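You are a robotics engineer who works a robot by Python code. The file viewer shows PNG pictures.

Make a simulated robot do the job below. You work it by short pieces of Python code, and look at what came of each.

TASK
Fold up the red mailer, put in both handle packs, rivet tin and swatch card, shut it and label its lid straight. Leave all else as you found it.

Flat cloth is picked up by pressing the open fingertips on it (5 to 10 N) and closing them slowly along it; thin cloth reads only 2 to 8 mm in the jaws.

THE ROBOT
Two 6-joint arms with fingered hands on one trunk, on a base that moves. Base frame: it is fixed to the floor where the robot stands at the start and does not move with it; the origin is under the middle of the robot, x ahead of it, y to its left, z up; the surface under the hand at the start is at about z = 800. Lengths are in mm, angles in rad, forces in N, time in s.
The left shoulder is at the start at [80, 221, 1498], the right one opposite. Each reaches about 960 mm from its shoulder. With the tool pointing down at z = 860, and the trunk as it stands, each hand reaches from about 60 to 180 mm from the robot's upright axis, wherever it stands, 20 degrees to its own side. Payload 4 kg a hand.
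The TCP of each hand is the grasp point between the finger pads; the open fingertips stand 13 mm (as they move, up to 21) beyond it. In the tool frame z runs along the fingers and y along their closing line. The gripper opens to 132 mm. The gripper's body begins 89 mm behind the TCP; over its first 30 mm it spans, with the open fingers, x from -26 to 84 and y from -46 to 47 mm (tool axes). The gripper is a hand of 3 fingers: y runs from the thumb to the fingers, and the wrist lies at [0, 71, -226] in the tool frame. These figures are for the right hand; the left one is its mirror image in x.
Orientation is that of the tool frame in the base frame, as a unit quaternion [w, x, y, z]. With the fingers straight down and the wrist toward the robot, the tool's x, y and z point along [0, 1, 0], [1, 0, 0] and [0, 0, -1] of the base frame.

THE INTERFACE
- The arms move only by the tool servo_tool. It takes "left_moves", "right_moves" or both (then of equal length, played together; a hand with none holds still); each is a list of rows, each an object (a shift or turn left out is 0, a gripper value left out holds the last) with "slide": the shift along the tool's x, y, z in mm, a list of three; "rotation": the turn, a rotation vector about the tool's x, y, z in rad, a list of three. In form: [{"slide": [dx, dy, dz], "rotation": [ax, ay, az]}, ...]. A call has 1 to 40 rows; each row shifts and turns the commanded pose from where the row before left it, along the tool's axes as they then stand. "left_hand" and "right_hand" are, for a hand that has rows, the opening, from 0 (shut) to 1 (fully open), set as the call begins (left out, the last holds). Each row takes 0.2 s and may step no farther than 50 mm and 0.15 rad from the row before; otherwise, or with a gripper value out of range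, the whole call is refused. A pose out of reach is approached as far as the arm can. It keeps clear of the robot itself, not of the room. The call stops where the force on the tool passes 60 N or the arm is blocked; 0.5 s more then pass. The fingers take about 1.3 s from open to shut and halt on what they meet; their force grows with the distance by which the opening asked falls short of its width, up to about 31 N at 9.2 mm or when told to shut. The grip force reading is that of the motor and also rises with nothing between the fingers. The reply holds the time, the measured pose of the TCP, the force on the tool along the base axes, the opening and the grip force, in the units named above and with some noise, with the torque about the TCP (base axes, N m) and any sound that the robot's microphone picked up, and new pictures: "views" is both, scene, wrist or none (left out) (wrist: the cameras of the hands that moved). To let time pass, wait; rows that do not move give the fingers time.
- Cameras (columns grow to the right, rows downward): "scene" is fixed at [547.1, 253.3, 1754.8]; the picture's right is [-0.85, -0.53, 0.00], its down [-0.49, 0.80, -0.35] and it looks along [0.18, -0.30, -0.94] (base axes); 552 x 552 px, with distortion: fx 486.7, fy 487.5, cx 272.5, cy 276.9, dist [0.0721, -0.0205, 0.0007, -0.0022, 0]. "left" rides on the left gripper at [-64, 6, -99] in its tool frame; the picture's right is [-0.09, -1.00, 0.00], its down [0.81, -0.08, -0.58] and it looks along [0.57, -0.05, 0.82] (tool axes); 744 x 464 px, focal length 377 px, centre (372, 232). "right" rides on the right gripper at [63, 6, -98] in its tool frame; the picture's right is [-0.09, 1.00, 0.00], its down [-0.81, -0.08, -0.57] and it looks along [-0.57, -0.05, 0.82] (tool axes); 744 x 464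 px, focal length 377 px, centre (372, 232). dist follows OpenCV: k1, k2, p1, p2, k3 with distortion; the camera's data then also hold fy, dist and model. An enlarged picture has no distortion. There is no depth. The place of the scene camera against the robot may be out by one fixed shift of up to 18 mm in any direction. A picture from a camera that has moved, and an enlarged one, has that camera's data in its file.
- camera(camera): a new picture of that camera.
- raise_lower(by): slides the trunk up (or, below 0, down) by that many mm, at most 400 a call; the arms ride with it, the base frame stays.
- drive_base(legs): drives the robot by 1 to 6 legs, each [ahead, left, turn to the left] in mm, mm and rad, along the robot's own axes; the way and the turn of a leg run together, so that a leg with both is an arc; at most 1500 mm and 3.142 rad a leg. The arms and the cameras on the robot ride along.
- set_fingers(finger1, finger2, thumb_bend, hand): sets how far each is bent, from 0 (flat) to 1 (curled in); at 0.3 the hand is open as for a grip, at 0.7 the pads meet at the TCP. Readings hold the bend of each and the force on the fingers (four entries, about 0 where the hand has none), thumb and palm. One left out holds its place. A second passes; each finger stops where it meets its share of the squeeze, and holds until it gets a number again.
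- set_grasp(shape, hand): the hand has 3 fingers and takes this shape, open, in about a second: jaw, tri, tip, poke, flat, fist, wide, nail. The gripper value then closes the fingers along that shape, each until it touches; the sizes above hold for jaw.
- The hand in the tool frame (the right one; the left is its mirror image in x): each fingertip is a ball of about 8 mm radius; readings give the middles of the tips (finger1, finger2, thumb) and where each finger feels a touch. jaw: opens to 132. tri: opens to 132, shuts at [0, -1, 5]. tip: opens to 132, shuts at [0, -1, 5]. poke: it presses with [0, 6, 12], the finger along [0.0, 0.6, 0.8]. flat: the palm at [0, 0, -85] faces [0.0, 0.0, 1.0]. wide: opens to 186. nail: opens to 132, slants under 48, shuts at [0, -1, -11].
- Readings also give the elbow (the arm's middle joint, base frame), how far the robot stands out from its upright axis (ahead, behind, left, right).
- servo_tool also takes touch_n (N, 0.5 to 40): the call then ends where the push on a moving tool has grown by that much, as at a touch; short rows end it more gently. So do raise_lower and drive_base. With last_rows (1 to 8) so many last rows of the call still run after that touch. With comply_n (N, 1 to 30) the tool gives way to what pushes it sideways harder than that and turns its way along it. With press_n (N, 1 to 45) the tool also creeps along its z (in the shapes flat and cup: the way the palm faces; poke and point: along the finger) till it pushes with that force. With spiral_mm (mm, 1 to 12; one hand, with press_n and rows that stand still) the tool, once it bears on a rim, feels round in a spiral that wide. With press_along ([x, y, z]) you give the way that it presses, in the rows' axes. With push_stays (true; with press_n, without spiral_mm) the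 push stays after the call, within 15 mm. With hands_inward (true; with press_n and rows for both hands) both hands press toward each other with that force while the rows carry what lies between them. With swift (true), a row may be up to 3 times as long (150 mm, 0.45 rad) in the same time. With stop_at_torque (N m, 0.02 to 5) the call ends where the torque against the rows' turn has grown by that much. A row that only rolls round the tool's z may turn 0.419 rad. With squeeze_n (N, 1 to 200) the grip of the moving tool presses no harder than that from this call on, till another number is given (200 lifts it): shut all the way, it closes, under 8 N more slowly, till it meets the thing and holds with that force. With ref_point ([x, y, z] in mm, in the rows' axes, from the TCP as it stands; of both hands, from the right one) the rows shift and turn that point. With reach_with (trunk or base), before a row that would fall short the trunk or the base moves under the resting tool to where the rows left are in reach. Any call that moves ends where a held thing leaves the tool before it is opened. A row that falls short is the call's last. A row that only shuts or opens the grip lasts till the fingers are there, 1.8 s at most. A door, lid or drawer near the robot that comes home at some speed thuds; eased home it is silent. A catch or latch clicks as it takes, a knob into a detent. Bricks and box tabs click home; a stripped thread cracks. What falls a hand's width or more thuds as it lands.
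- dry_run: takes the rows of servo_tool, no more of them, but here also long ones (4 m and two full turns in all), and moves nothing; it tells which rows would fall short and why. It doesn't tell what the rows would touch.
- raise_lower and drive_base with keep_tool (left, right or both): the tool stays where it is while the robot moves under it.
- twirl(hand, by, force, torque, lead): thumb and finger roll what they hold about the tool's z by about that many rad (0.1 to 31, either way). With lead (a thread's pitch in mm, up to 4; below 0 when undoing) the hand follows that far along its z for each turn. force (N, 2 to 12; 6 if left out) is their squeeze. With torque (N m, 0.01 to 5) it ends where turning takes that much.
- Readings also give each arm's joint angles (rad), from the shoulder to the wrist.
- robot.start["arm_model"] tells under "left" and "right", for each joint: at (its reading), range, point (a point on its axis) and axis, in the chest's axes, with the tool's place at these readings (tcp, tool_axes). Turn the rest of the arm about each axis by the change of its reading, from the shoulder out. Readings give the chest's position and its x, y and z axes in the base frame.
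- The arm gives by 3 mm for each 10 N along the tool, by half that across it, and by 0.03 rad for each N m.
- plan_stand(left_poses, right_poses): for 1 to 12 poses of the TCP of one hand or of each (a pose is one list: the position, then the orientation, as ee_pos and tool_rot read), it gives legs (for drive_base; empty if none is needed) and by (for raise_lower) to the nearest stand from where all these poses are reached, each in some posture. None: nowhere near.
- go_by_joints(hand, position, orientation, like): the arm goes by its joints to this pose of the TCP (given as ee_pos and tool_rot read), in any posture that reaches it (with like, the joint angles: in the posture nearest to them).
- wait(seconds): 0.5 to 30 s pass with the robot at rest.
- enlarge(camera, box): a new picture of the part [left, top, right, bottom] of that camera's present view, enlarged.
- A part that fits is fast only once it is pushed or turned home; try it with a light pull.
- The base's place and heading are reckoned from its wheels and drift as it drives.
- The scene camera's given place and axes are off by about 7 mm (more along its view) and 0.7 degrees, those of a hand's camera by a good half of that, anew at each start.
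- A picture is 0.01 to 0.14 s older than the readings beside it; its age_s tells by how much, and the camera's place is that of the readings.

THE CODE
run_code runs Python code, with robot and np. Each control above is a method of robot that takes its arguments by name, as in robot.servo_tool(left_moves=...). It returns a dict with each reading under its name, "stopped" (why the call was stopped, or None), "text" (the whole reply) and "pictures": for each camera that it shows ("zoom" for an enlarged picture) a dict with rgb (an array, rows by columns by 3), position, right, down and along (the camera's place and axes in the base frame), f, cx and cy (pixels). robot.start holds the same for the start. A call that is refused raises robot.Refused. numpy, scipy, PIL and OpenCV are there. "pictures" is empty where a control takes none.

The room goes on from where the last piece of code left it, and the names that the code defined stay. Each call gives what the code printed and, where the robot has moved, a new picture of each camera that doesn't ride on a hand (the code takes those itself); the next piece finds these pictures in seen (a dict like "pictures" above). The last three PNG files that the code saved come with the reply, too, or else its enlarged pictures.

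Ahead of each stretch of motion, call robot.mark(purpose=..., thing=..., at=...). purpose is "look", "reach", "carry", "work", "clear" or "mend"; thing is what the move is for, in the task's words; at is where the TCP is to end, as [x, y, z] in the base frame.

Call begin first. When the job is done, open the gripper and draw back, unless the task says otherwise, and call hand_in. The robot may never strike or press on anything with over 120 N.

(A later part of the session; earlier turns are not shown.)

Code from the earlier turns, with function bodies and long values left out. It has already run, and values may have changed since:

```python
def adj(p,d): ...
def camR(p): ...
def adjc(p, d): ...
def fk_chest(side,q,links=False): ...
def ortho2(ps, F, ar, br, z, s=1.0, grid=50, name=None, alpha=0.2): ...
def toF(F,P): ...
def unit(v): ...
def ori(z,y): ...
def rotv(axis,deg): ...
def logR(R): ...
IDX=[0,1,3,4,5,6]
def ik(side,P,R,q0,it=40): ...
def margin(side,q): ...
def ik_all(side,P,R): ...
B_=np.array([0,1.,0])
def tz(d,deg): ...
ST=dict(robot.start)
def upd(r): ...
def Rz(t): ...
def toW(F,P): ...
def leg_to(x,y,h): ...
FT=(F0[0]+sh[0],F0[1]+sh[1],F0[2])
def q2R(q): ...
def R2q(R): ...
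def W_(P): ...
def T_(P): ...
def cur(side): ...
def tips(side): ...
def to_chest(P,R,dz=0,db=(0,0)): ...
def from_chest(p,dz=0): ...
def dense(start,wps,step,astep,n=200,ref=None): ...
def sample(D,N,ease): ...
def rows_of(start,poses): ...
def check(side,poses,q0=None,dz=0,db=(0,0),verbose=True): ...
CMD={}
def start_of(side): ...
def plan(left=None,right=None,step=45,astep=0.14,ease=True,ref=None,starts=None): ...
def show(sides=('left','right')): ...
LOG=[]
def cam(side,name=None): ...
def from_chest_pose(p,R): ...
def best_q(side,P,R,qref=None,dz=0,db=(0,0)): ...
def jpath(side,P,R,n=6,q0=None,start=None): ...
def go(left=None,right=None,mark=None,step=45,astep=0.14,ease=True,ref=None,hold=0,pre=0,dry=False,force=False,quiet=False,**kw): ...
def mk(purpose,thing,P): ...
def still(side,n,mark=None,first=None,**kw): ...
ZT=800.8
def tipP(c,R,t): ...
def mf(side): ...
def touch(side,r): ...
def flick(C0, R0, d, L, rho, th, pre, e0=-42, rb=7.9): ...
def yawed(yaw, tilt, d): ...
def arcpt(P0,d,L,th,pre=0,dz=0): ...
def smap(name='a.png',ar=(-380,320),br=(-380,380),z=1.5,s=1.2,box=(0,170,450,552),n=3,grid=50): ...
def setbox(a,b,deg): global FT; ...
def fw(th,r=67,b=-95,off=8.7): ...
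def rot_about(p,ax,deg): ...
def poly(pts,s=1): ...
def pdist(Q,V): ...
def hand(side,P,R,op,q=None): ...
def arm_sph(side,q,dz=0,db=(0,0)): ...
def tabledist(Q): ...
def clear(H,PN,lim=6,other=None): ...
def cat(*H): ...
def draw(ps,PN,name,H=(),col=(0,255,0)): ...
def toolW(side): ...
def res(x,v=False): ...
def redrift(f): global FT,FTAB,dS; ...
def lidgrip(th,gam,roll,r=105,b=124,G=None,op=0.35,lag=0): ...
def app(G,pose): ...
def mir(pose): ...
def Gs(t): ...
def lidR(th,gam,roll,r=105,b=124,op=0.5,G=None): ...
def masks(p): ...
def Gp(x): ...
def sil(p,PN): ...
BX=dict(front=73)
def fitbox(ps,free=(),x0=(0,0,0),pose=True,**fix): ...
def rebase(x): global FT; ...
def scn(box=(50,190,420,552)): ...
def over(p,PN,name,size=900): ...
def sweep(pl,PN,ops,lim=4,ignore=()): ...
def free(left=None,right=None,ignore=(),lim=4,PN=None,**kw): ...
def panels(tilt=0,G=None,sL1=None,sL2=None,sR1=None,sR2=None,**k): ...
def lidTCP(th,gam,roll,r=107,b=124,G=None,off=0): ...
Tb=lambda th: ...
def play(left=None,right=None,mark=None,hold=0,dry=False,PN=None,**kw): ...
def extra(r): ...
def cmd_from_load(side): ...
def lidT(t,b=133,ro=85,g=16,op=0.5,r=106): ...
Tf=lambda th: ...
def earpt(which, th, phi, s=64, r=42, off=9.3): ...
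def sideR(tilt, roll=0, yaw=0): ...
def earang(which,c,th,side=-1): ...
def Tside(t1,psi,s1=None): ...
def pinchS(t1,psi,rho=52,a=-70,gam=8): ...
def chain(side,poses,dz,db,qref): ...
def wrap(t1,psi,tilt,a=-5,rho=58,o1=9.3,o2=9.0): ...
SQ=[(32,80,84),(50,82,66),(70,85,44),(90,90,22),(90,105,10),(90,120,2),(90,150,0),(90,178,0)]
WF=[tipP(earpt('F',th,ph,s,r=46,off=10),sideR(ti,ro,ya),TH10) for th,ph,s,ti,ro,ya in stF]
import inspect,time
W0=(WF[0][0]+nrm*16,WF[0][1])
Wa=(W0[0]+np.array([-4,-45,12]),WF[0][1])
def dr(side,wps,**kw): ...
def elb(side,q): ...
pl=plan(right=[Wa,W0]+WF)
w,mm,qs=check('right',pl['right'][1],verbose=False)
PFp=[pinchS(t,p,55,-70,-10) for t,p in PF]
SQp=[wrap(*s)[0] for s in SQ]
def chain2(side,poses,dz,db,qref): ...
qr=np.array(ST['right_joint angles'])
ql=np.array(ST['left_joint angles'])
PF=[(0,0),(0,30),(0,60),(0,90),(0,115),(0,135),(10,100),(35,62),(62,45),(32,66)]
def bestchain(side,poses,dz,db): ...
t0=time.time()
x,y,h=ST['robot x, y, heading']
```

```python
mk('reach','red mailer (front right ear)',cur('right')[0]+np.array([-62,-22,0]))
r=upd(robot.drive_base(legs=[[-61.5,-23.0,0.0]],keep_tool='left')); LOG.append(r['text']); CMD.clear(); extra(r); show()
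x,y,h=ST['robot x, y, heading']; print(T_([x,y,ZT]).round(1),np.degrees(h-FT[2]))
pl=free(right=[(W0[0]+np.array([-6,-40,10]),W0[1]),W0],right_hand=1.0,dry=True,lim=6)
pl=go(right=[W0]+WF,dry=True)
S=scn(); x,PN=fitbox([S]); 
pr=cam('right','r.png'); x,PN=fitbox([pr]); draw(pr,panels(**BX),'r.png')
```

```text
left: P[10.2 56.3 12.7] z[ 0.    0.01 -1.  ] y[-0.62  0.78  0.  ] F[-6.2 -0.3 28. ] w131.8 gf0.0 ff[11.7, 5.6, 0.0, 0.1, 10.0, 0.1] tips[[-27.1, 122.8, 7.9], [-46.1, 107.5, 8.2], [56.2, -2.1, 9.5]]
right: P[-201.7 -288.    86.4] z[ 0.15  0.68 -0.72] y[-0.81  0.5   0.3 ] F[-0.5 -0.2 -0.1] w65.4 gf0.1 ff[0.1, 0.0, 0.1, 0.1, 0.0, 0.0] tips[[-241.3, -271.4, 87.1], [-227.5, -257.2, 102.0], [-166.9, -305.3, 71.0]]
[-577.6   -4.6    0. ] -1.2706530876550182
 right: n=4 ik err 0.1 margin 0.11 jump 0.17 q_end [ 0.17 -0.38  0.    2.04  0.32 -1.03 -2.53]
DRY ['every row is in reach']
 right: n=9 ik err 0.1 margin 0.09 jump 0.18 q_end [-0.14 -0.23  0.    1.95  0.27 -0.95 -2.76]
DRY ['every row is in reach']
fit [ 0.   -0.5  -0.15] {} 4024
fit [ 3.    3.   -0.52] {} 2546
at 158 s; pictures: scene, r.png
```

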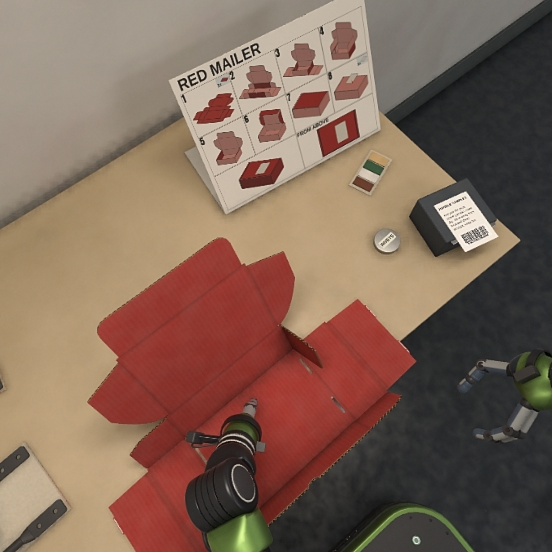

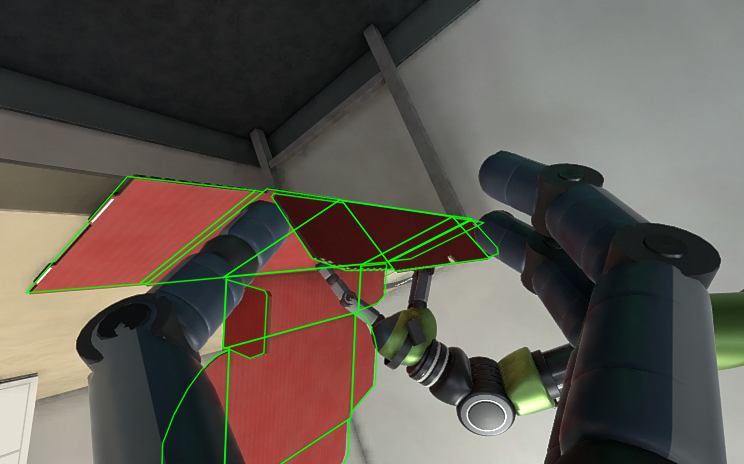

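```python
free(right=[(W0[0]+np.array([-4,-30,8]),W0[1]),W0],right_hand=1.0,lim=6,step=35,mark=('reach','red mailer (front right ear)'))
go(right=WF,step=20,astep=0.08,mark=('work','red mailer (front right ear)'))
show(['left'])
S=scn(); x,PN=fitbox([S],free=('front','eFR'),pose=False,front=70,eFR=135); over(S,PN,'s.png')
pr=cam('right'); draw(pr,PN,'r.png')
```

```text
right err [ 2.2  0.6 -0.4] [0.1 0.  0. ]
right: P[-187.3 -164.9   61.5] z[ 0.13  0.63 -0.76] y[-0.81  0.51  0.28] F[0.3 0.1 0.3] w130.6 gf0.0 ff[0.0, 0.1, 0.0, 0.0, 0.0, 0.0] tips[[-252.7, -129.9, 71.6], [-238.9, -117.3, 84.9], [-126.0, -201.0, 36.7]]
  right err [ 2.4  1.8 -1.2] [-0.2 -0.2 -0.3]
right: P[-139.5  -83.9   66.4] z[ 0.04  0.5  -0.87] y[-0.99  0.13  0.03] F[ 0.8 -0.8  0.5] w131.1 gf0.1 ff[0.0, 0.1, 0.0, 0.0, 0.6, 0.0] tips[[-213.8, -80.8, 58.2], [-210.0, -61.5, 69.9], [-63.8, -92.0, 60.7]]
left: P[10.2 56.7 13. ] z[ 0.  0. -1.] y[-0.62  0.78  0.  ] F[-6.3 -0.5 26.5] w131.7 gf0.0 ff[7.4, 9.2, 0.1, 0.0, 10.3, 0.1] tips[[-26.0, 121.8, 8.2], [-45.4, 107.6, 8.6], [56.2, -1.8, 9.9]]
fit [0. 0. 0.] {'front': 67.8, 'eFR': 135.0} 4259
at 163 s; pictures: scene, s.png, r.png
```

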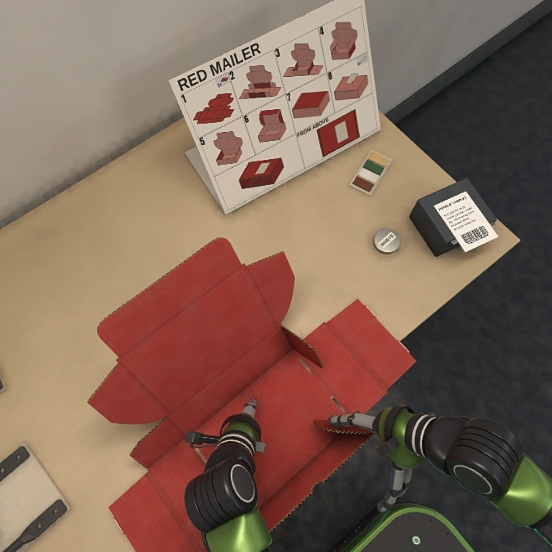

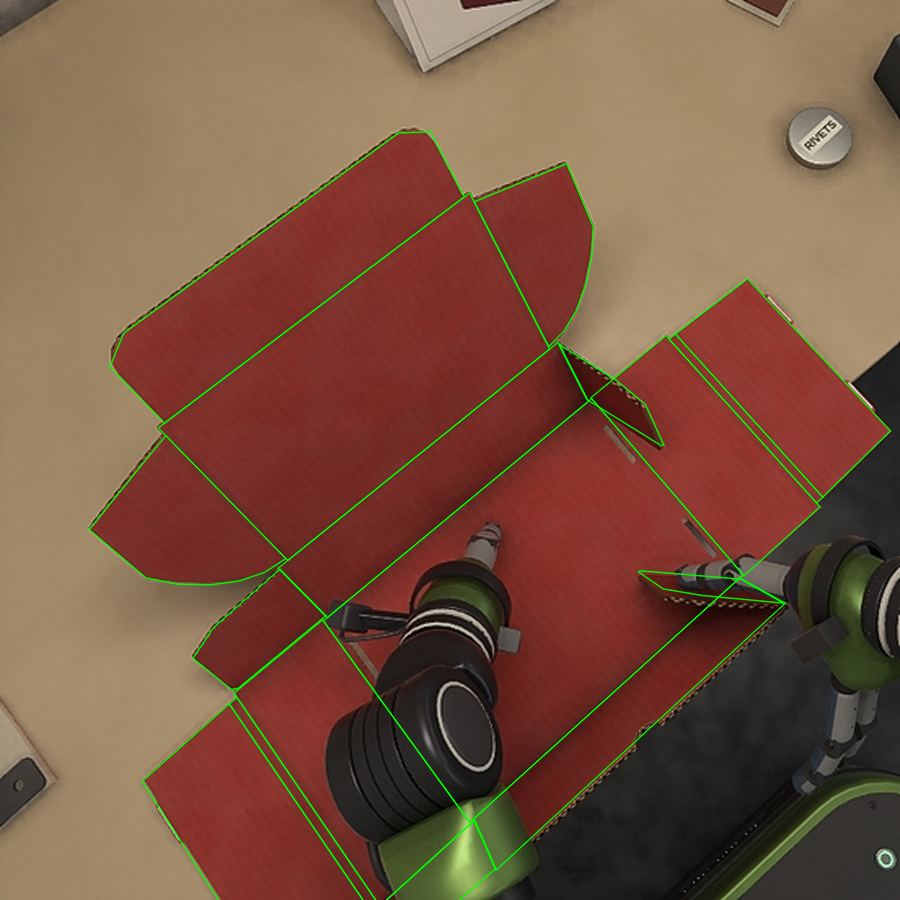

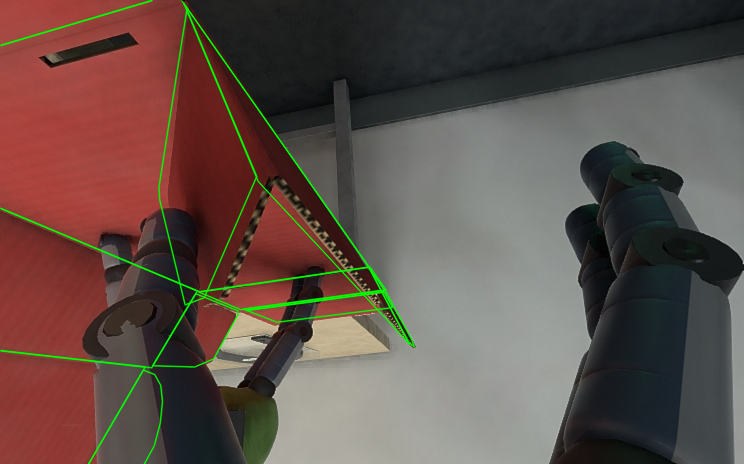

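```python
Pz=(np.array([-91,-77.,65]),sideR(60,3,-2))
print(clear(hand('right',*Pz,0.12),panels(**{**BX,'front':84,'eFR':166}),5,other=hand('left',*cur('left'),1.0)))
go(right=[Pz],step=9,right_hand=0.12,hold=1,mark=('work','red mailer (front right ear)'))
show(['left'])
S=scn(); x,PN=fitbox([S],free=('front','eFR'),pose=False,front=84,eFR=165); over(S,PN,'s.png')
pr=cam('right'); draw(pr,PN,'r.png')
```

```text
{'f1T-front': 2.6, 'f2D-front': 2.3, 'f2T-front': -0.6, 'thD-earFR': 2.0, 'thT-earFR': -2.2}
  right err [ 2.4  1.5 -2.1] [-0.   0.3  0.1]
right: P[-88.6 -75.5  62.9] z[ 0.01  0.5  -0.87] y[-1.    0.08  0.03] F[-1.1  0.4  1. ] w77.1 gf13.7 ff[0.8, 0.7, 0.0, 0.1, 0.6, 0.0] tips[[-103.8, -83.6, 56.1], [-105.3, -62.4, 66.5], [-31.4, -74.9, 53.0]]
left: P[10.5 56.5 13.1] z[-0.  0. -1.] y[-0.62  0.78  0.  ] F[-5.8  0.9 26.5] w131.7 gf0.1 ff[9.1, 7.4, 0.0, 0.0, 10.0, 0.1] tips[[-25.7, 121.7, 8.5], [-45.2, 107.5, 8.8], [56.5, -1.9, 9.8]]
fit [0. 0. 0.] {'front': 85.9, 'eFR': 165.0} 4355
at 166 s; pictures: scene, s.png, r.png
```

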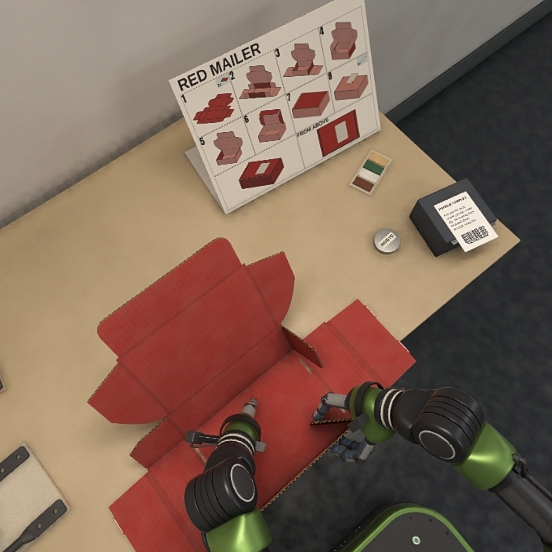

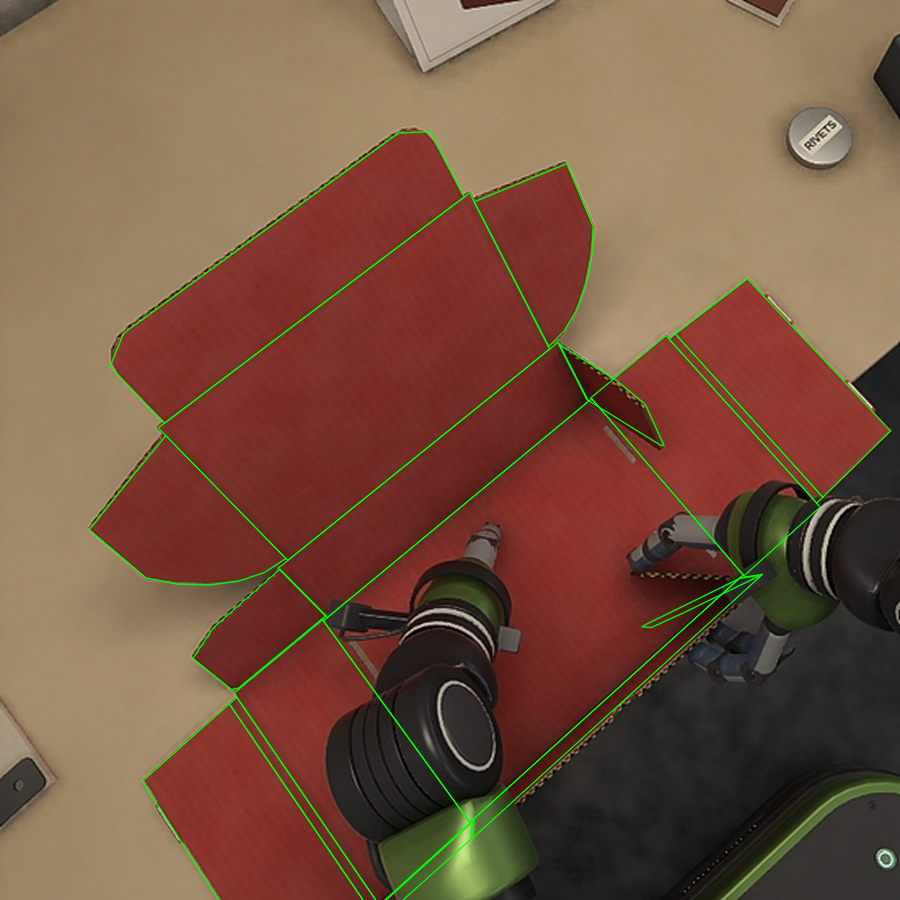

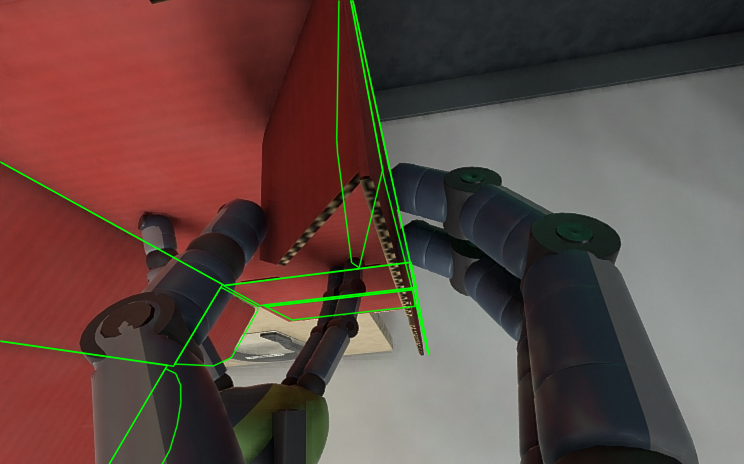

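```python
r=still('right',5,right_hand=0.12); print(touch('right',r), r.get('right_bend'),[k for k in r if 'right' in k])
pr=cam('right'); draw(pr,PN,'r.png')
```

```text
right: P[-90.1 -76.9  64.3] z[ 0.01  0.5  -0.87] y[-1.    0.08  0.03] F[-5.4 -1.5  2.8] w18.1 gf7.9 ff[4.6, 2.9, 0.1, 0.1, 2.2, 0.0] tips[[-89.3, -85.3, 54.0], [-88.4, -63.4, 65.5], [-56.4, -77.5, 60.7]]
[([-82.8, -84.6, 54.4], [6.5, 0.7, 0.5]), ([-83.1, -64.4, 64.8], [5.3, -1.0, -0.7]), ([-62.5, -76.1, 61.9], [-6.2, 1.4, 1.2])] [0.74, 0.73, 0.53] ['right_ee_pos', 'right_tool_rot', 'right_ft_force', 'right_mean force', 'right_torque', 'right_grip_width', 'right_grip_force', 'right_shape', 'right_bend', 'right_finger forces', 'right_fingertips', 'right_touch', 'right_joint angles', 'right_elbow', "right joints allow a turn about the tool's z of"]
at 168 s; pictures: scene, r.png
```

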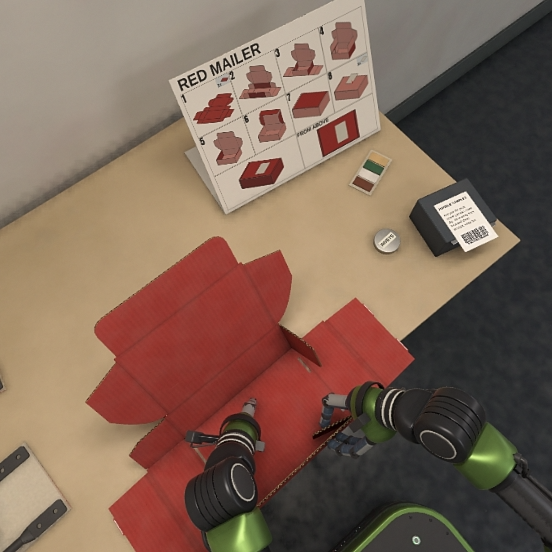

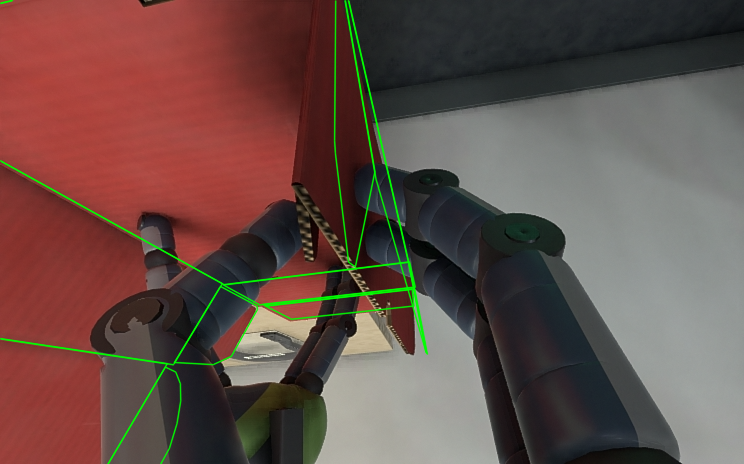

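```python
S=scn(); x,PN=fitbox([S],free=('front',),front=92,eFR=165); over(S,PN,'s.png')
show()
```

```text
fit [4. 2. 0.] {'front': 98.0} 5248
left: P[11.9 55.3 14. ] z[ 0.    0.01 -1.  ] y[-0.63  0.78  0.  ] F[-2.2 -0.5 25.5] w130.6 gf0.1 ff[10.0, 6.9, 0.0, 0.0, 8.3, 0.1] tips[[-25.0, 120.2, 9.5], [-43.9, 106.0, 9.7], [58.2, -3.0, 10.8]]
right: P[-90.1 -76.9  64.3] z[ 0.01  0.5  -0.87] y[-1.    0.08  0.03] F[-5.4 -1.5  2.8] w18.1 gf7.9 ff[4.6, 2.9, 0.1, 0.1, 2.2, 0.0] tips[[-89.3, -85.3, 54.0], [-88.4, -63.4, 65.5], [-56.4, -77.5, 60.7]]
at 168 s; pictures: s.png
```

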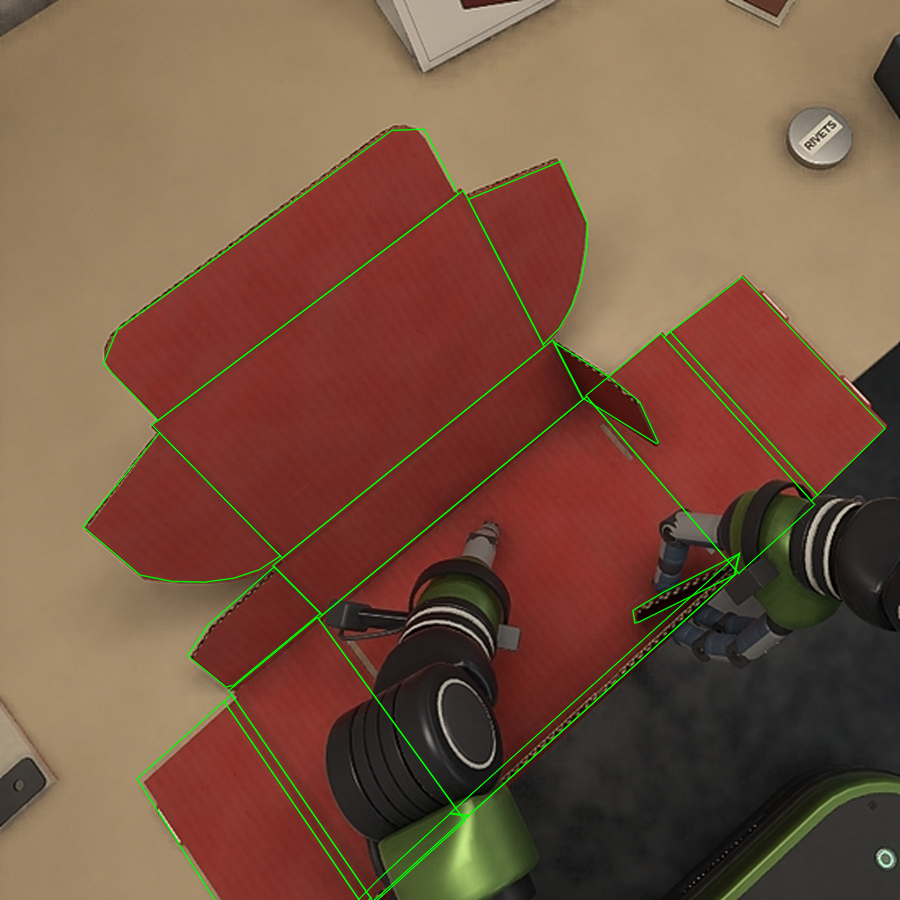

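```python
R0=cur('right')[1]
REL=[(np.array([-103,-103.,66]),R0),(np.array([-110,-150.,68]),R0),(np.array([-128,-190.,74]),R0)]
pin=pinchS(0,0,55,-67,-10); pre=(pin[0]-pin[1][:,2]*52,pin[1])
qa,_=ik('right',*to_chest(*REL[-1]),ST['right_joint angles']); qb=best_q('right',*pre,qref=[0,-0.3,0,1.4,-0.4,-0.3,0.5]); print(qa.round(2),qb.round(2))
def fkp(side,q): return from_chest_pose(*fk_chest(side,np.array(q)))
for t in np.linspace(0,1,9):
    P,R=fkp('right',qa*(1-t)+qb*t); print(t,P.round(0),R[:,2].round(2),R[:,1].round(2),clear(hand('right',P,R,0.5),panels(**{**BX,'eFR':82,'front':80}),10))
```

```text
[ 0.21 -0.16  0.    1.9   0.55 -1.13 -3.  ] [ 0.02 -0.4   0.    1.48 -0.45 -0.23  0.52]
0.0 [-125. -178.   83.] [ 0.03  0.59 -0.81] [-0.98  0.19  0.1 ] {}
0.125 [-115. -166.   65.] [ 0.16  0.69 -0.71] [-0.83  0.48  0.28] {}
0.25 [ -98. -165.   49.] [ 0.35  0.71 -0.61] [-0.6   0.67  0.43] {'f2D-front': 3.6, 'f2T-front': 1.3, 'f2D-earFR': 3.8, 'f2T-earFR': 1.3}
0.375 [ -82. -175.   35.] [ 0.56  0.65 -0.51] [-0.35  0.75  0.56] {'f1D-front': 3.3, 'f1T-front': 0.7, 'f2D-front': 7.8, 'f1D-earFR': 3.7, 'f1T-earFR': 1.1, 'f2D-earFR': 2.6, 'f2T-earFR': 0.9, 'thD-outerR': 1.7, 'thT-outerR': 0.7, 'thM-spineR': 8.3, 'thD-spineR': 3.2, 'thT-spineR': 8.1, 'thM-innerR': 7.7, 'thD-innerR': 4.6}
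0.5 [ -71. -192.   26.] [ 0.75  0.52 -0.4 ] [-0.14  0.72  0.68] {'thD-outerR': -1.6, 'thT-outerR': -4.1, 'thM-spineR': 6.5, 'thD-spineR': -5.9, 'thT-spineR': -4.9, 'thM-innerR': -10.7, 'thD-innerR': -8.9, 'thT-innerR': -3.1}
0.625 [ -69. -214.   20.] [ 0.89  0.36 -0.28] [0.   0.61 0.79] {'thM-innerR': 3.4, 'thD-innerR': 4.7, 'thT-innerR': 5.1}
0.75 [ -76. -236.   16.] [ 0.97  0.17 -0.16] [0.07 0.44 0.89] {}
0.875 [ -93. -255.   11.] [ 1.   -0.01 -0.06] [0.06 0.24 0.97] {}
1.0 [-118. -270.    0.] [ 0.98 -0.17 -0.  ] [-0.  0.  1.] {}
at 168 s; pictures: none, as the robot has not moved
```

```python
rebase((4,2,0)); 
Rj=lambda t: fkp('right',qa*(1-t)+qb*t)[1]
REL=[(np.array([-106,-105.,66]),R0),(np.array([-117,-152.,68]),sideR(57,10,-6)),(np.array([-148,-195.,82]),Rj(0.17))]
TR=[(np.array([-175,-245.,72]),Rj(0.45)),(np.array([-175,-268.,32]),Rj(0.75)),(np.array([-140,-266.,4]),Rj(0.97)),pre]
BX.update(front=80,eFR=82)
pl=plan(right=REL,step=20); print(len(pl['right'][1]),sweep(pl,panels(**BX),{'right':1.0},8)); check('right',pl['right'][1])
pl2=plan(right=TR,starts={'right':REL[-1]}); print(len(pl2['right'][1]),sweep(pl2,panels(**BX),{'right':1.0},8),sweep(pl2,panels(**BX),{'right':0.4},8))
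pl=go(right=REL+TR+[pin],dry=True)
```

```text
box in table frame [-193.5   -5.7] 0.97
9 {'r:thM-earFR': (-2.6, 3), 'r:thD-earFR': (-9.1, 3), 'r:thT-earFR': (-2.6, 3)}
 right: n=9 ik err 0.2 margin 0.10 jump 0.09 q_end [ 0.3  -0.27  0.    1.96  0.44 -1.08 -2.51]
17 {} {}
 right: n=24 ik err 0.1 margin 0.11 jump 0.49 q_end [ 0.04 -0.27  0.    1.38 -0.33 -0.26  0.39]
DRY ["right hand would fall short: row 10, 11, 12, 13, 14, 15, 16, 17, 18 (row 10: the arm would meet the robot's body; short by 5.0 mm and 0.052 rad; another posture of the arm reaches the last pose; with reach_with the robot looks for a place from which the rows are in reach)"]
at 168 s; pictures: scene
```

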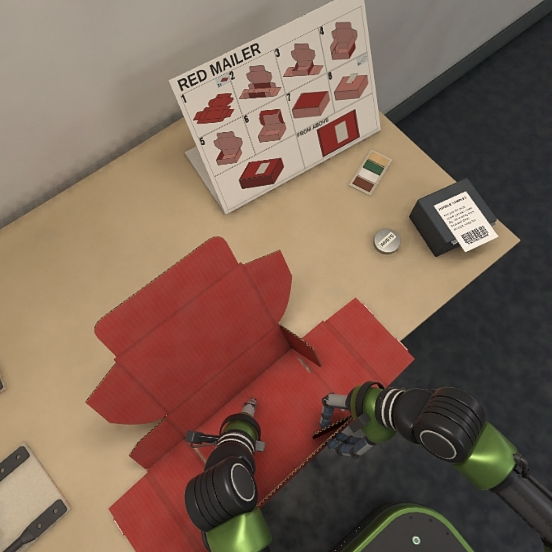

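```python
w,mm,qs=check('right',pl['right'][1],verbose=False)
for i,q in enumerate(qs): print(i+1,pl['right'][1][i][0].round(0),elb('right',q).round(0),fk_chest('right',q,True)[2][5].round(0),q.round(2))
```

```text
1 [-105. -101.   66.] [  71. -221. -376.] [ 413. -194. -363.] [-0.08 -0.11  0.    1.83  0.37 -0.98 -2.89]
2 [-114. -139.   67.] [  56. -220. -376.] [ 400. -232. -363.] [ 0.04 -0.15  0.    1.87  0.39 -1.01 -2.87]
3 [-121. -161.   69.] [  46. -217. -375.] [ 388. -255. -364.] [ 0.11 -0.18  0.    1.89  0.4  -1.03 -2.8 ]
4 [-130. -173.   74.] [  36. -213. -374.] [ 374. -273. -364.] [ 0.18 -0.21  0.    1.91  0.42 -1.05 -2.72]
5 [-138. -183.   79.] [  26. -209. -373.] [ 360. -287. -365.] [ 0.23 -0.24  0.    1.94  0.43 -1.06 -2.63]
6 [-146. -192.   82.] [  16. -203. -372.] [ 347. -299. -367.] [ 0.28 -0.27  0.    1.96  0.44 -1.07 -2.54]
7 [-152. -201.   82.] [   5. -196. -369.] [ 330. -308. -373.] [ 0.33 -0.3   0.    1.97  0.45 -1.06 -2.45]
8 [-158. -211.   81.] [  -8. -187. -366.] [ 312. -314. -380.] [ 0.38 -0.34  0.    1.98  0.45 -1.03 -2.37]
9 [-164. -220.   80.] [ -19. -178. -362.] [ 294. -319. -387.] [ 0.42 -0.38  0.    1.99  0.46 -0.99 -2.28]
10 [-169. -229.   78.] [ -29. -169. -358.] [ 278. -320. -394.] [ 0.46 -0.42  0.    1.99  0.45 -0.96 -2.18]
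11 [-173. -237.   75.] [ -38. -161. -354.] [ 264. -319. -401.] [ 0.48 -0.45  0.    1.99  0.44 -0.93 -2.07]
12 [-175. -243.   73.] [ -46. -155. -351.] [ 253. -316. -407.] [ 0.5  -0.48  0.    1.99  0.41 -0.89 -1.94]
13 [-175. -249.   69.] [ -53. -149. -347.] [ 242. -313. -419.] [ 0.51 -0.5   0.    1.97  0.42 -0.84 -1.83]
14 [-175. -255.   64.] [ -58. -144. -344.] [ 231. -308. -434.] [ 0.52 -0.52  0.    1.93  0.44 -0.77 -1.73]
15 [-175. -260.   56.] [ -64. -142. -342.] [ 221. -302. -451.] [ 0.51 -0.54  0.    1.89  0.46 -0.69 -1.62]
16 [-175. -264.   47.] [ -69. -144. -340.] [ 213. -293. -467.] [ 0.48 -0.55  0.    1.85  0.45 -0.6  -1.48]
17 [-175. -267.   39.] [ -76. -150. -338.] [ 207. -281. -483.] [ 0.43 -0.56  0.    1.8   0.4  -0.51 -1.28]
18 [-175. -268.   31.] [ -83. -162. -337.] [ 203. -267. -497.] [ 0.35 -0.57  0.    1.76  0.29 -0.42 -0.99]
19 [-172. -268.   24.] [ -84. -175. -339.] [ 202. -256. -513.] [ 0.28 -0.56  0.    1.7   0.22 -0.35 -0.74]
20 [-164. -267.   16.] [ -79. -192. -343.] [ 207. -245. -527.] [ 0.18 -0.53  0.    1.64  0.04 -0.28 -0.37]
21 [-152. -266.    9.] [ -67. -209. -349.] [ 218. -232. -541.] [ 0.08 -0.49  0.    1.57 -0.26 -0.25  0.12]
22 [-130. -268.    2.] [ -44. -219. -357.] [ 239. -222. -553.] [ 0.01 -0.42  0.    1.5  -0.49 -0.24  0.54]
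23 [ -87. -276.    0.] [  -6. -218. -368.] [ 283. -226. -555.] [ 0.03 -0.32  0.    1.42 -0.38 -0.25  0.44]
24 [ -67. -279.    0.] [  12. -218. -371.] [ 303. -229. -555.] [ 0.04 -0.27  0.    1.38 -0.33 -0.26  0.39]
at 168 s; pictures: none, as the robot has not moved
```

```python
REL=[(np.array([-106,-105.,66]),R0),(np.array([-115,-152.,68]),sideR(57,10,-6)),(np.array([-128,-195.,84]),Rj(0.15))]
TR=[(np.array([-118,-232.,88]),Rj(0.42)),(np.array([-120,-252.,62]),Rj(0.72)),(np.array([-126,-264.,18]),Rj(0.94)),pre]
pl=plan(right=REL,step=20); print(len(pl['right'][1]),sweep(pl,panels(**BX),{'right':1.0},8))
pl2=plan(right=TR,starts={'right':REL[-1]}); print(len(pl2['right'][1]),sweep(pl2,panels(**BX),{'right':0.7},12),sweep(pl2,panels(**BX),{'right':0.4},12))
pl=go(right=REL+TR+[pin],dry=True)
w,mm,qs=check('right',pl['right'][1],verbose=False); print([int(np.hypot(*elb('right',q)[:2])) for q in qs])
```

```text
9 {'r:thM-earFR': (-6.1, 3), 'r:thD-earFR': (-9.6, 3), 'r:thT-earFR': (1.0, 3)}
18 {} {}
 right: n=24 ik err 0.1 margin 0.11 jump 0.33 q_end [ 0.04 -0.27  0.    1.38 -0.33 -0.26  0.39]
DRY ["right hand would fall short: row 14, 15, 16, 17, 18, 19, 20 (row 14: the arm would meet the robot's body; short by 4.0 mm and 0.105 rad; another posture of the arm reaches the last pose; with reach_with the robot looks for a place from which the rows are in reach)"]
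[231, 227, 223, 219, 215, 211, 206, 201, 197, 194, 191, 188, 185, 185, 187, 192, 199, 204, 210, 215, 221, 222, 217, 218]
at 168 s; pictures: scene
```

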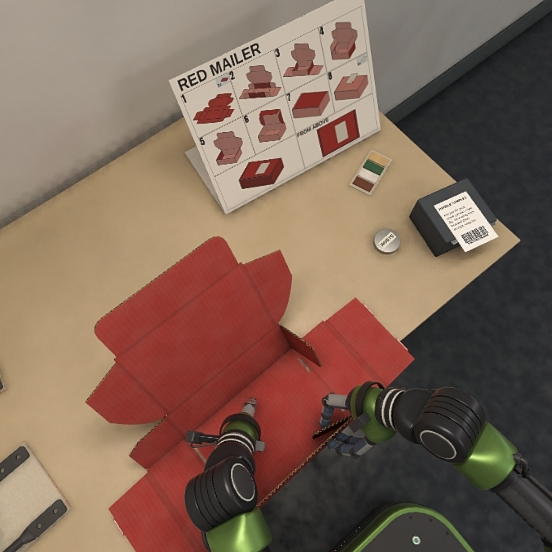

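```python
for i,q in enumerate(qs): print(i+1,pl['right'][1][i][0].round(0),elb('right',q).round(0),fk_chest('right',q,True)[2][5].round(0),q.round(2))
for k in(13,14,15,17,19,20,21):
    t=robot.dry_run(right_moves=rows_of(pl['right'][0],pl['right'][1][:k]))['text']; print(k,[l[:330] for l in t.split('\n') if 'fingertips at' not in l])
print(t)
```

```text
1 [-105. -101.   66.] [  71. -221. -376.] [ 413. -194. -363.] [-0.08 -0.11  0.    1.83  0.37 -0.98 -2.89]
2 [-113. -139.   67.] [  57. -220. -376.] [ 401. -232. -363.] [ 0.03 -0.15  0.    1.86  0.39 -1.01 -2.87]
3 [-118. -161.   70.] [  50. -217. -376.] [ 392. -256. -364.] [ 0.11 -0.17  0.    1.88  0.4  -1.03 -2.8 ]
4 [-123. -176.   75.] [  44. -215. -375.] [ 382. -276. -363.] [ 0.18 -0.19  0.    1.9   0.42 -1.06 -2.72]
5 [-127. -187.   81.] [  39. -212. -375.] [ 373. -292. -363.] [ 0.24 -0.2   0.    1.91  0.44 -1.08 -2.63]
6 [-128. -196.   84.] [  35. -209. -374.] [ 365. -304. -365.] [ 0.28 -0.21  0.    1.92  0.44 -1.09 -2.54]
7 [-127. -204.   85.] [  27. -205. -373.] [ 354. -310. -370.] [ 0.31 -0.24  0.    1.92  0.44 -1.06 -2.43]
8 [-125. -211.   86.] [  20. -201. -372.] [ 345. -314. -375.] [ 0.33 -0.26  0.    1.93  0.42 -1.03 -2.31]
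9 [-123. -218.   87.] [  12. -197. -371.] [ 336. -315. -379.] [ 0.35 -0.28  0.    1.93  0.39 -1.01 -2.18]
10 [-120. -223.   88.] [   5. -194. -369.] [ 327. -313. -383.] [ 0.35 -0.3   0.    1.94  0.36 -0.98 -2.04]
11 [-118. -229.   88.] [  -3. -191. -367.] [ 319. -310. -387.] [ 0.35 -0.33  0.    1.95  0.32 -0.96 -1.88]
12 [-118. -233.   88.] [ -13. -188. -365.] [ 310. -305. -392.] [ 0.35 -0.35  0.    1.95  0.28 -0.93 -1.73]
13 [-118. -237.   86.] [ -23. -184. -362.] [ 298. -301. -403.] [ 0.35 -0.38  0.    1.94  0.28 -0.86 -1.6 ]
14 [-118. -241.   82.] [ -34. -182. -359.] [ 287. -294. -416.] [ 0.34 -0.41  0.    1.92  0.26 -0.79 -1.45]
15 [-119. -244.   77.] [ -43. -182. -356.] [ 277. -285. -429.] [ 0.31 -0.44  0.    1.9   0.22 -0.72 -1.28]
16 [-119. -248.   71.] [ -51. -185. -353.] [ 269. -274. -443.] [ 0.27 -0.46  0.    1.87  0.16 -0.65 -1.07]
17 [-120. -251.   65.] [ -57. -191. -351.] [ 263. -262. -456.] [ 0.22 -0.47  0.    1.84  0.06 -0.59 -0.82]
18 [-121. -254.   57.] [ -60. -196. -351.] [ 257. -253. -471.] [ 0.18 -0.48  0.    1.8  -0.   -0.52 -0.61]
19 [-123. -257.   47.] [ -61. -201. -351.] [ 251. -245. -489.] [ 0.14 -0.48  0.    1.74 -0.06 -0.45 -0.39]
20 [-125. -260.   35.] [ -59. -208. -352.] [ 246. -236. -509.] [ 0.09 -0.47  0.    1.67 -0.16 -0.38 -0.13]
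21 [-126. -263.   21.] [ -53. -215. -354.] [ 244. -227. -529.] [ 0.04 -0.45  0.    1.59 -0.32 -0.32  0.21]
22 [-121. -268.    3.] [ -38. -219. -359.] [ 248. -222. -552.] [ 0.01 -0.41  0.    1.49 -0.46 -0.25  0.5 ]
23 [ -87. -276.    0.] [  -6. -218. -368.] [ 283. -227. -555.] [ 0.03 -0.32  0.    1.42 -0.37 -0.25  0.43]
24 [ -67. -279.    0.] [  12. -218. -371.] [ 303. -229. -555.] [ 0.04 -0.27  0.    1.38 -0.33 -0.26  0.39]
13 ['every row is in reach']
14 ["right hand would fall short: row 14 (row 14: the arm would meet the robot's body; short by 4.0 mm and 0.105 rad; the last pose is in reach with the trunk moved by 50.0 mm; with reach_with the robot looks for a place from which the rows are in reach)"]
15 ["right hand would fall short: row 14, 15 (row 14: the arm would meet the robot's body; short by 4.0 mm and 0.105 rad; the last pose is in reach with the trunk moved by 100.0 mm; with reach_with the robot looks for a place from which the rows are in reach)"]
17 ["right hand would fall short: row 14, 15, 16, 17 (row 14: the arm would meet the robot's body; short by 4.0 mm and 0.105 rad; another posture of the arm reaches the last pose; with reach_with the robot looks for a place from which the rows are in reach)"]
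19 ["right hand would fall short: row 14, 15, 16, 17, 18, 19 (row 14: the arm would meet the robot's body; short by 4.0 mm and 0.105 rad; another posture of the arm reaches the last pose; with reach_with the robot looks for a place from which the rows are in reach)"]
20 ["right hand would fall short: row 14, 15, 16, 17, 18, 19, 20 (row 14: the arm would meet the robot's body; short by 4.0 mm and 0.105 rad; another posture of the arm reaches the last pose; with reach_with the robot looks for a place from which the rows are in reach)"]
21 ["right hand would fall short: row 14, 15, 16, 17, 18, 19, 20 (row 14: the arm would meet the robot's body; short by 4.0 mm and 0.105 rad; another posture of the arm reaches the last pose; with reach_with the robot looks for a place from which the rows are in reach)"]
right hand would fall short: row 14, 15, 16, 17, 18, 19, 20 (row 14: the arm would meet the robot's body; short by 4.0 mm and 0.105 rad; another posture of the arm reaches the last pose; with reach_with the robot looks for a place from which the rows are in reach)
right fingertips at the last pose, as now bent (base frame): [[416.0, 6.0, 817.0], [407.0, -16.0, 823.0], [407.0, -8.0, 787.0]]
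at 168 s; pictures: scene
```

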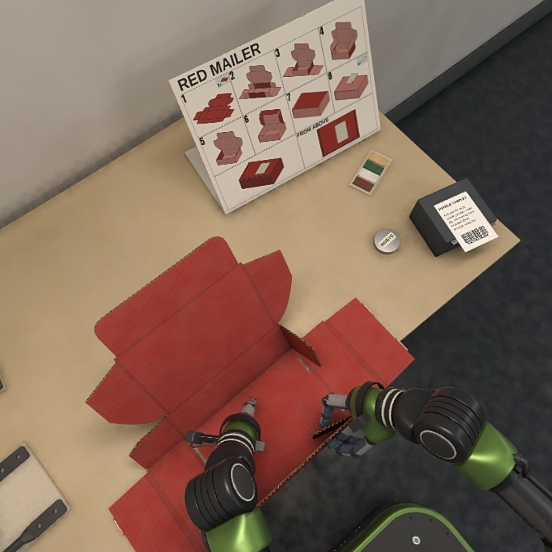

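```python
pit=lambda R,d: rotv(B_,d)@R
REL=[(np.array([-106,-105.,66]),R0),(np.array([-115,-152.,68]),sideR(57,10,-6)),(np.array([-116,-198.,84]),Rj(0.15))]
TR=[(np.array([-92,-236.,92]),Rj(0.42)),(np.array([-84,-258.,78]),pit(Rj(0.72),10)),(np.array([-96,-270.,42]),pit(Rj(0.95),24)),(np.array([-94,-274.,4]),pit(pin[1],20))]
pl=plan(right=REL,step=20); print(len(pl['right'][1]),sweep(pl,panels(**BX),{'right':1.0},8))
pl2=plan(right=TR+[pin],starts={'right':REL[-1]}); print(len(pl2['right'][1]),sweep(pl2,panels(**BX),{'right':0.7},14),sweep(pl2,panels(**BX),{'right':0.45},14))
pl=go(right=REL+TR+[pin],dry=True)
w,mm,qs=check('right',pl['right'][1],verbose=False); print([round(float(q[1]),2) for q in qs])
```

```text
9 {'r:thM-earFR': (-6.1, 3), 'r:thD-earFR': (-9.7, 3), 'r:thT-earFR': (1.1, 3)}
20 {} {'r:thT-innerR': (13.5, 16)}
 right: n=26 ik err 0.1 margin 0.11 jump 0.22 q_end [ 0.04 -0.27  0.    1.38 -0.33 -0.26  0.39]
DRY ['every row is in reach']
[-0.11, -0.15, -0.16, -0.17, -0.17, -0.18, -0.2, -0.22, -0.23, -0.24, -0.26, -0.28, -0.3, -0.31, -0.33, -0.34, -0.35, -0.36, -0.36, -0.36, -0.36, -0.35, -0.34, -0.33, -0.3, -0.27]
at 168 s; pictures: scene
```

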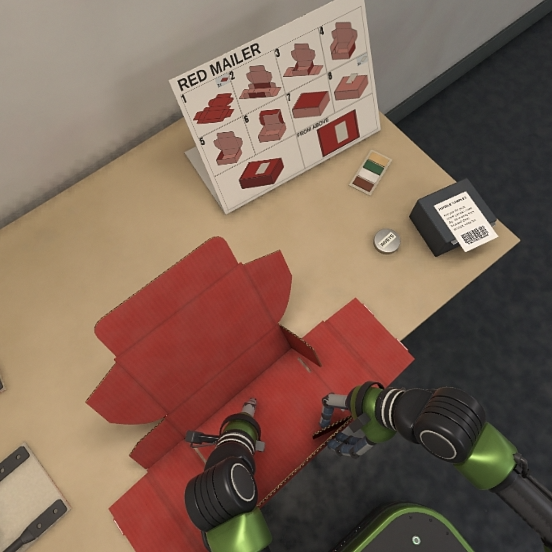

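```python
go(right=REL,step=16,right_hand=1.0,mark=('clear','red mailer (front right ear)'),quiet=True)
free(right=TR,right_hand=0.45,lim=8,mark=('reach','red mailer (right side wall)'))
show(['left'])
S=scn(); x,PN=fitbox([S],free=('front','eFR','back','eBR')); over(S,PN,'s.png')
pr=cam('right'); draw(pr,PN,'r.png')
```

```text
right err [ 0.9  1.1 -1.5] [ 0.  -0.3 -0.1]
right: P[ -93.1 -272.9    2.5] z[ 0.93 -0.17 -0.33] y[ 0.34 -0.    0.94] F[-0.3  1.2 -0.2] w59.2 gf0.1 ff[0.1, 0.1, 0.0, 0.0, 0.0, 0.0] tips[[-74.7, -262.3, 35.0], [-77.4, -285.5, 37.4], [-102.3, -273.3, -34.9]]
left: P[ 8.5 53.  13.8] z[ 0.    0.01 -1.  ] y[-0.63  0.78  0.  ] F[-2.2 -1.3 25.1] w131.2 gf0.0 ff[6.6, 10.0, 0.0, 0.1, 8.6, 0.0] tips[[-28.5, 118.3, 8.7], [-47.5, 103.6, 9.5], [54.8, -5.2, 10.6]]
fit [0. 0. 0.] {'front': 76.2, 'eFR': 89.5, 'back': 61.1, 'eBR': 81.5} 4749
at 176 s; pictures: scene, s.png, r.png
```

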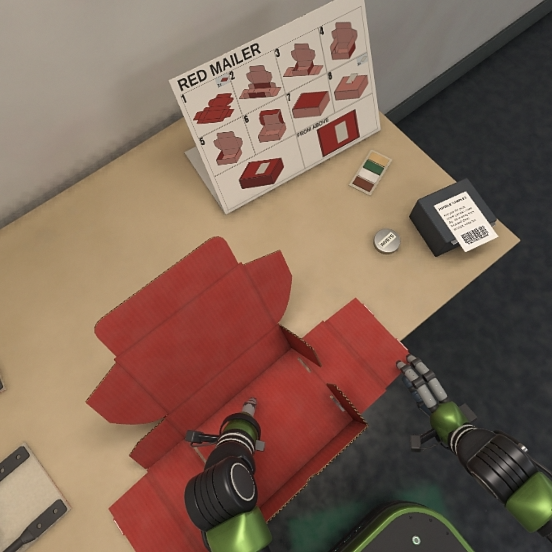

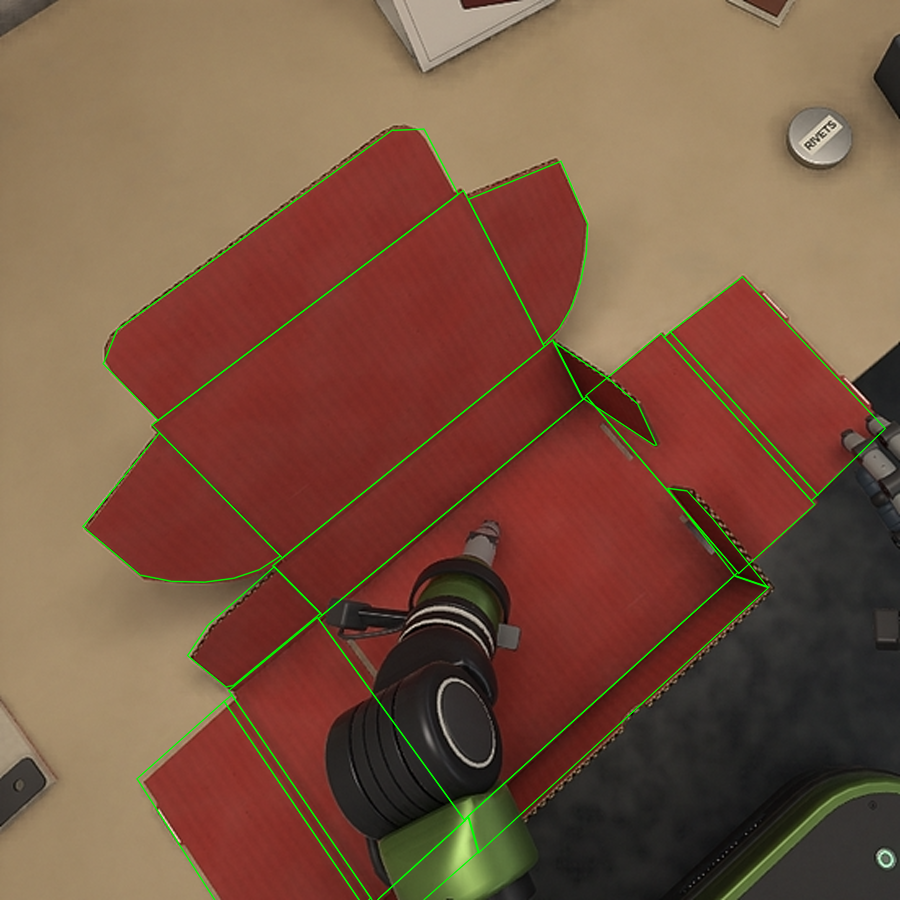

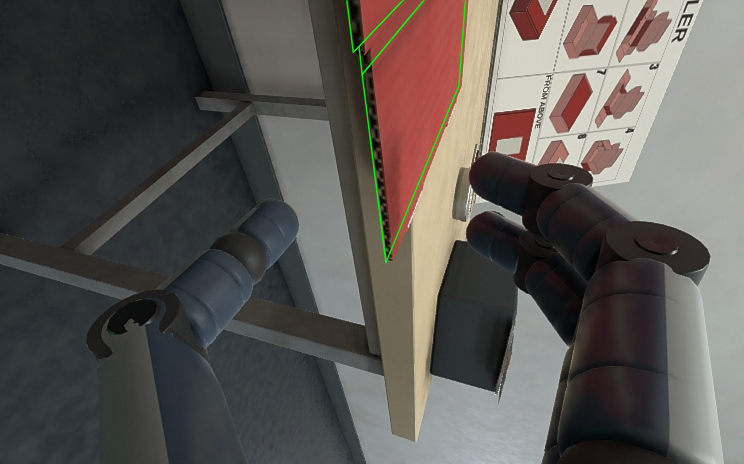

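```python
BX.update(front=76,eFR=89,eBR=81)
def arcS(keys,rho=55,a=-67,gam=-10,dang=6.5,dpos=14):
    out=[];st=[]
    for (t0,p0),(t1,p1) in zip(keys[:-1],keys[1:]):
        A0=pinchS(t0,p0,rho,a,gam);A1=pinchS(t1,p1,rho,a,gam)
        n=int(np.ceil(max(abs(t1+p1-t0-p0)/dang,np.linalg.norm(A1[0]-A0[0])/dpos,1)))
        for k in range(1,n+1):
            s=(t0+(t1-t0)*k/n,p0+(p1-p0)*k/n); st.append(s); out.append(pinchS(*s,rho,a,gam))
    return out,st
keys=[(0,0),(0,142),(10,105),(35,66),(60,50),(34,72)]
ps,st=arcS(keys); print(len(ps))
q0,_=ik('right',*to_chest(*pin),ST['right_joint angles']); w,mm,qs=check('right',ps,q0=q0)
for p,s,q in zip(ps,st,qs):
    c=clear(hand('right',*p,0.02),panels(**BX,sR1=s[0],sR2=s[1]),9); c={k:v for k,v in c.items() if 'innerR' not in k}
    print(np.round(s),p[0].round(0),q.round(2)[IDX],c)
```

```text
37
 right: n=37 ik err 0.1 margin 0.22 jump 0.33 q_end [-0.41 -0.19  0.    1.25 -2.12 -1.3   0.57]
[0. 6.] [ -67. -279.    7.] [ 0.01 -0.28  1.4  -0.65 -0.3   0.63] {}
[ 0. 13.] [ -67. -278.   14.] [-0.03 -0.28  1.4  -0.9  -0.36  0.81] {}
[ 0. 19.] [ -67. -276.   20.] [-0.06 -0.28  1.4  -1.09 -0.43  0.92] {}
[ 0. 26.] [ -67. -273.   26.] [-0.1  -0.28  1.4  -1.23 -0.5   0.98] {}
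[ 0. 32.] [ -67. -270.   32.] [-0.13 -0.27  1.39 -1.35 -0.58  1.02] {}
[ 0. 39.] [ -67. -267.   37.] [-0.17 -0.26  1.37 -1.44 -0.66  1.03] {}
[ 0. 45.] [ -67. -262.   42.] [-0.2  -0.26  1.35 -1.53 -0.74  1.03] {}
[ 0. 52.] [ -67. -257.   47.] [-0.23 -0.25  1.33 -1.61 -0.82  1.02] {}
[ 0. 58.] [ -67. -252.   51.] [-0.26 -0.23  1.3  -1.68 -0.89  1.  ] {}
[ 0. 65.] [ -67. -247.   54.] [-0.28 -0.22  1.27 -1.75 -0.96  0.97] {}
[ 0. 71.] [ -67. -241.   57.] [-0.3  -0.21  1.23 -1.82 -1.03  0.95] {}
[ 0. 77.] [ -67. -234.   59.] [-0.32 -0.19  1.19 -1.89 -1.1   0.91] {}
[ 0. 84.] [ -67. -228.   60.] [-0.33 -0.17  1.15 -1.95 -1.16  0.88] {}
[ 0. 90.] [ -67. -222.   60.] [-0.34 -0.15  1.11 -2.02 -1.22  0.84] {}
[ 0. 97.] [ -67. -215.   60.] [-0.35 -0.13  1.06 -2.09 -1.28  0.8 ] {}
[  0. 103.] [ -67. -209.   60.] [-0.35 -0.11  1.01 -2.16 -1.33  0.76] {}
[  0. 110.] [ -67. -202.   58.] [-0.35 -0.09  0.95 -2.24 -1.38  0.72] {}
[  0. 116.] [ -67. -196.   56.] [-0.34 -0.07  0.89 -2.31 -1.43  0.67] {}
[  0. 123.] [ -67. -191.   53.] [-0.34 -0.05  0.83 -2.39 -1.48  0.63] {}
[  0. 129.] [ -67. -185.   50.] [-0.32 -0.02  0.77 -2.47 -1.53  0.58] {'f1M-outerR': 4.6}
[  0. 136.] [ -67. -180.   45.] [-0.31  0.01  0.7  -2.56 -1.58  0.53] {'f1M-outerR': -0.5, 'f1D-outerR': 6.3}
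[  0. 142.] [ -67. -176.   41.] [-0.29  0.03  0.64 -2.64 -1.62  0.47] {'f2M-front': 8.4, 'f2M-earFR': 8.9, 'f1M-outerR': -5.4, 'f1D-outerR': 1.1}
[  2. 135.] [ -67. -179.   48.] [-0.31 -0.    0.72 -2.57 -1.57  0.51] {'f1M-outerR': 0.2, 'f1D-outerR': 7.0}
[  4. 127.] [ -67. -183.   54.] [-0.32 -0.04  0.8  -2.5  -1.52  0.54] {'f1M-outerR': 6.1}
[  6. 120.] [ -67. -187.   60.] [-0.33 -0.06  0.88 -2.43 -1.48  0.57] {}
[  8. 112.] [ -67. -191.   66.] [-0.34 -0.09  0.94 -2.36 -1.43  0.6 ] {}
[ 10. 105.] [ -67. -196.   71.] [-0.35 -0.11  1.01 -2.29 -1.39  0.63] {}
[18. 92.] [ -67. -197.   84.] [-0.37 -0.15  1.11 -2.21 -1.34  0.62] {}
[27. 79.] [ -67. -196.   97.] [-0.39 -0.18  1.2  -2.13 -1.3   0.61] {}
[35. 66.] [ -67. -194.  108.] [-0.41 -0.21  1.28 -2.05 -1.27  0.59] {}
[41. 62.] [ -67. -186.  115.] [-0.44 -0.21  1.3  -2.06 -1.29  0.55] {}
[48. 58.] [ -67. -177.  121.] [-0.46 -0.21  1.31 -2.07 -1.31  0.5 ] {'f1M-front': 6.9, 'f1M-earFR': 8.5}
[54. 54.] [ -67. -168.  126.] [-0.49 -0.2   1.32 -2.08 -1.33  0.46] {'f1P-front': 8.3, 'f1M-front': 5.0, 'f1M-earFR': 6.9}
[60. 50.] [ -67. -158.  130.] [-0.51 -0.2   1.32 -2.09 -1.35  0.41] {'f1P-front': 8.9, 'f1M-front': 6.6, 'f1M-earFR': 8.4}
[51. 57.] [ -67. -170.  124.] [-0.48 -0.2   1.31 -2.1  -1.33  0.46] {'f1P-front': 7.7, 'f1M-front': 3.7, 'f1M-earFR': 5.5}
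[43. 65.] [ -67. -181.  115.] [-0.44 -0.2   1.28 -2.11 -1.31  0.51] {'f1M-front': 7.7, 'f1M-earFR': 8.8}
[34. 72.] [ -67. -190.  106.] [-0.41 -0.19  1.25 -2.12 -1.3   0.57] {}
at 176 s; pictures: none, as the robot has not moved
```

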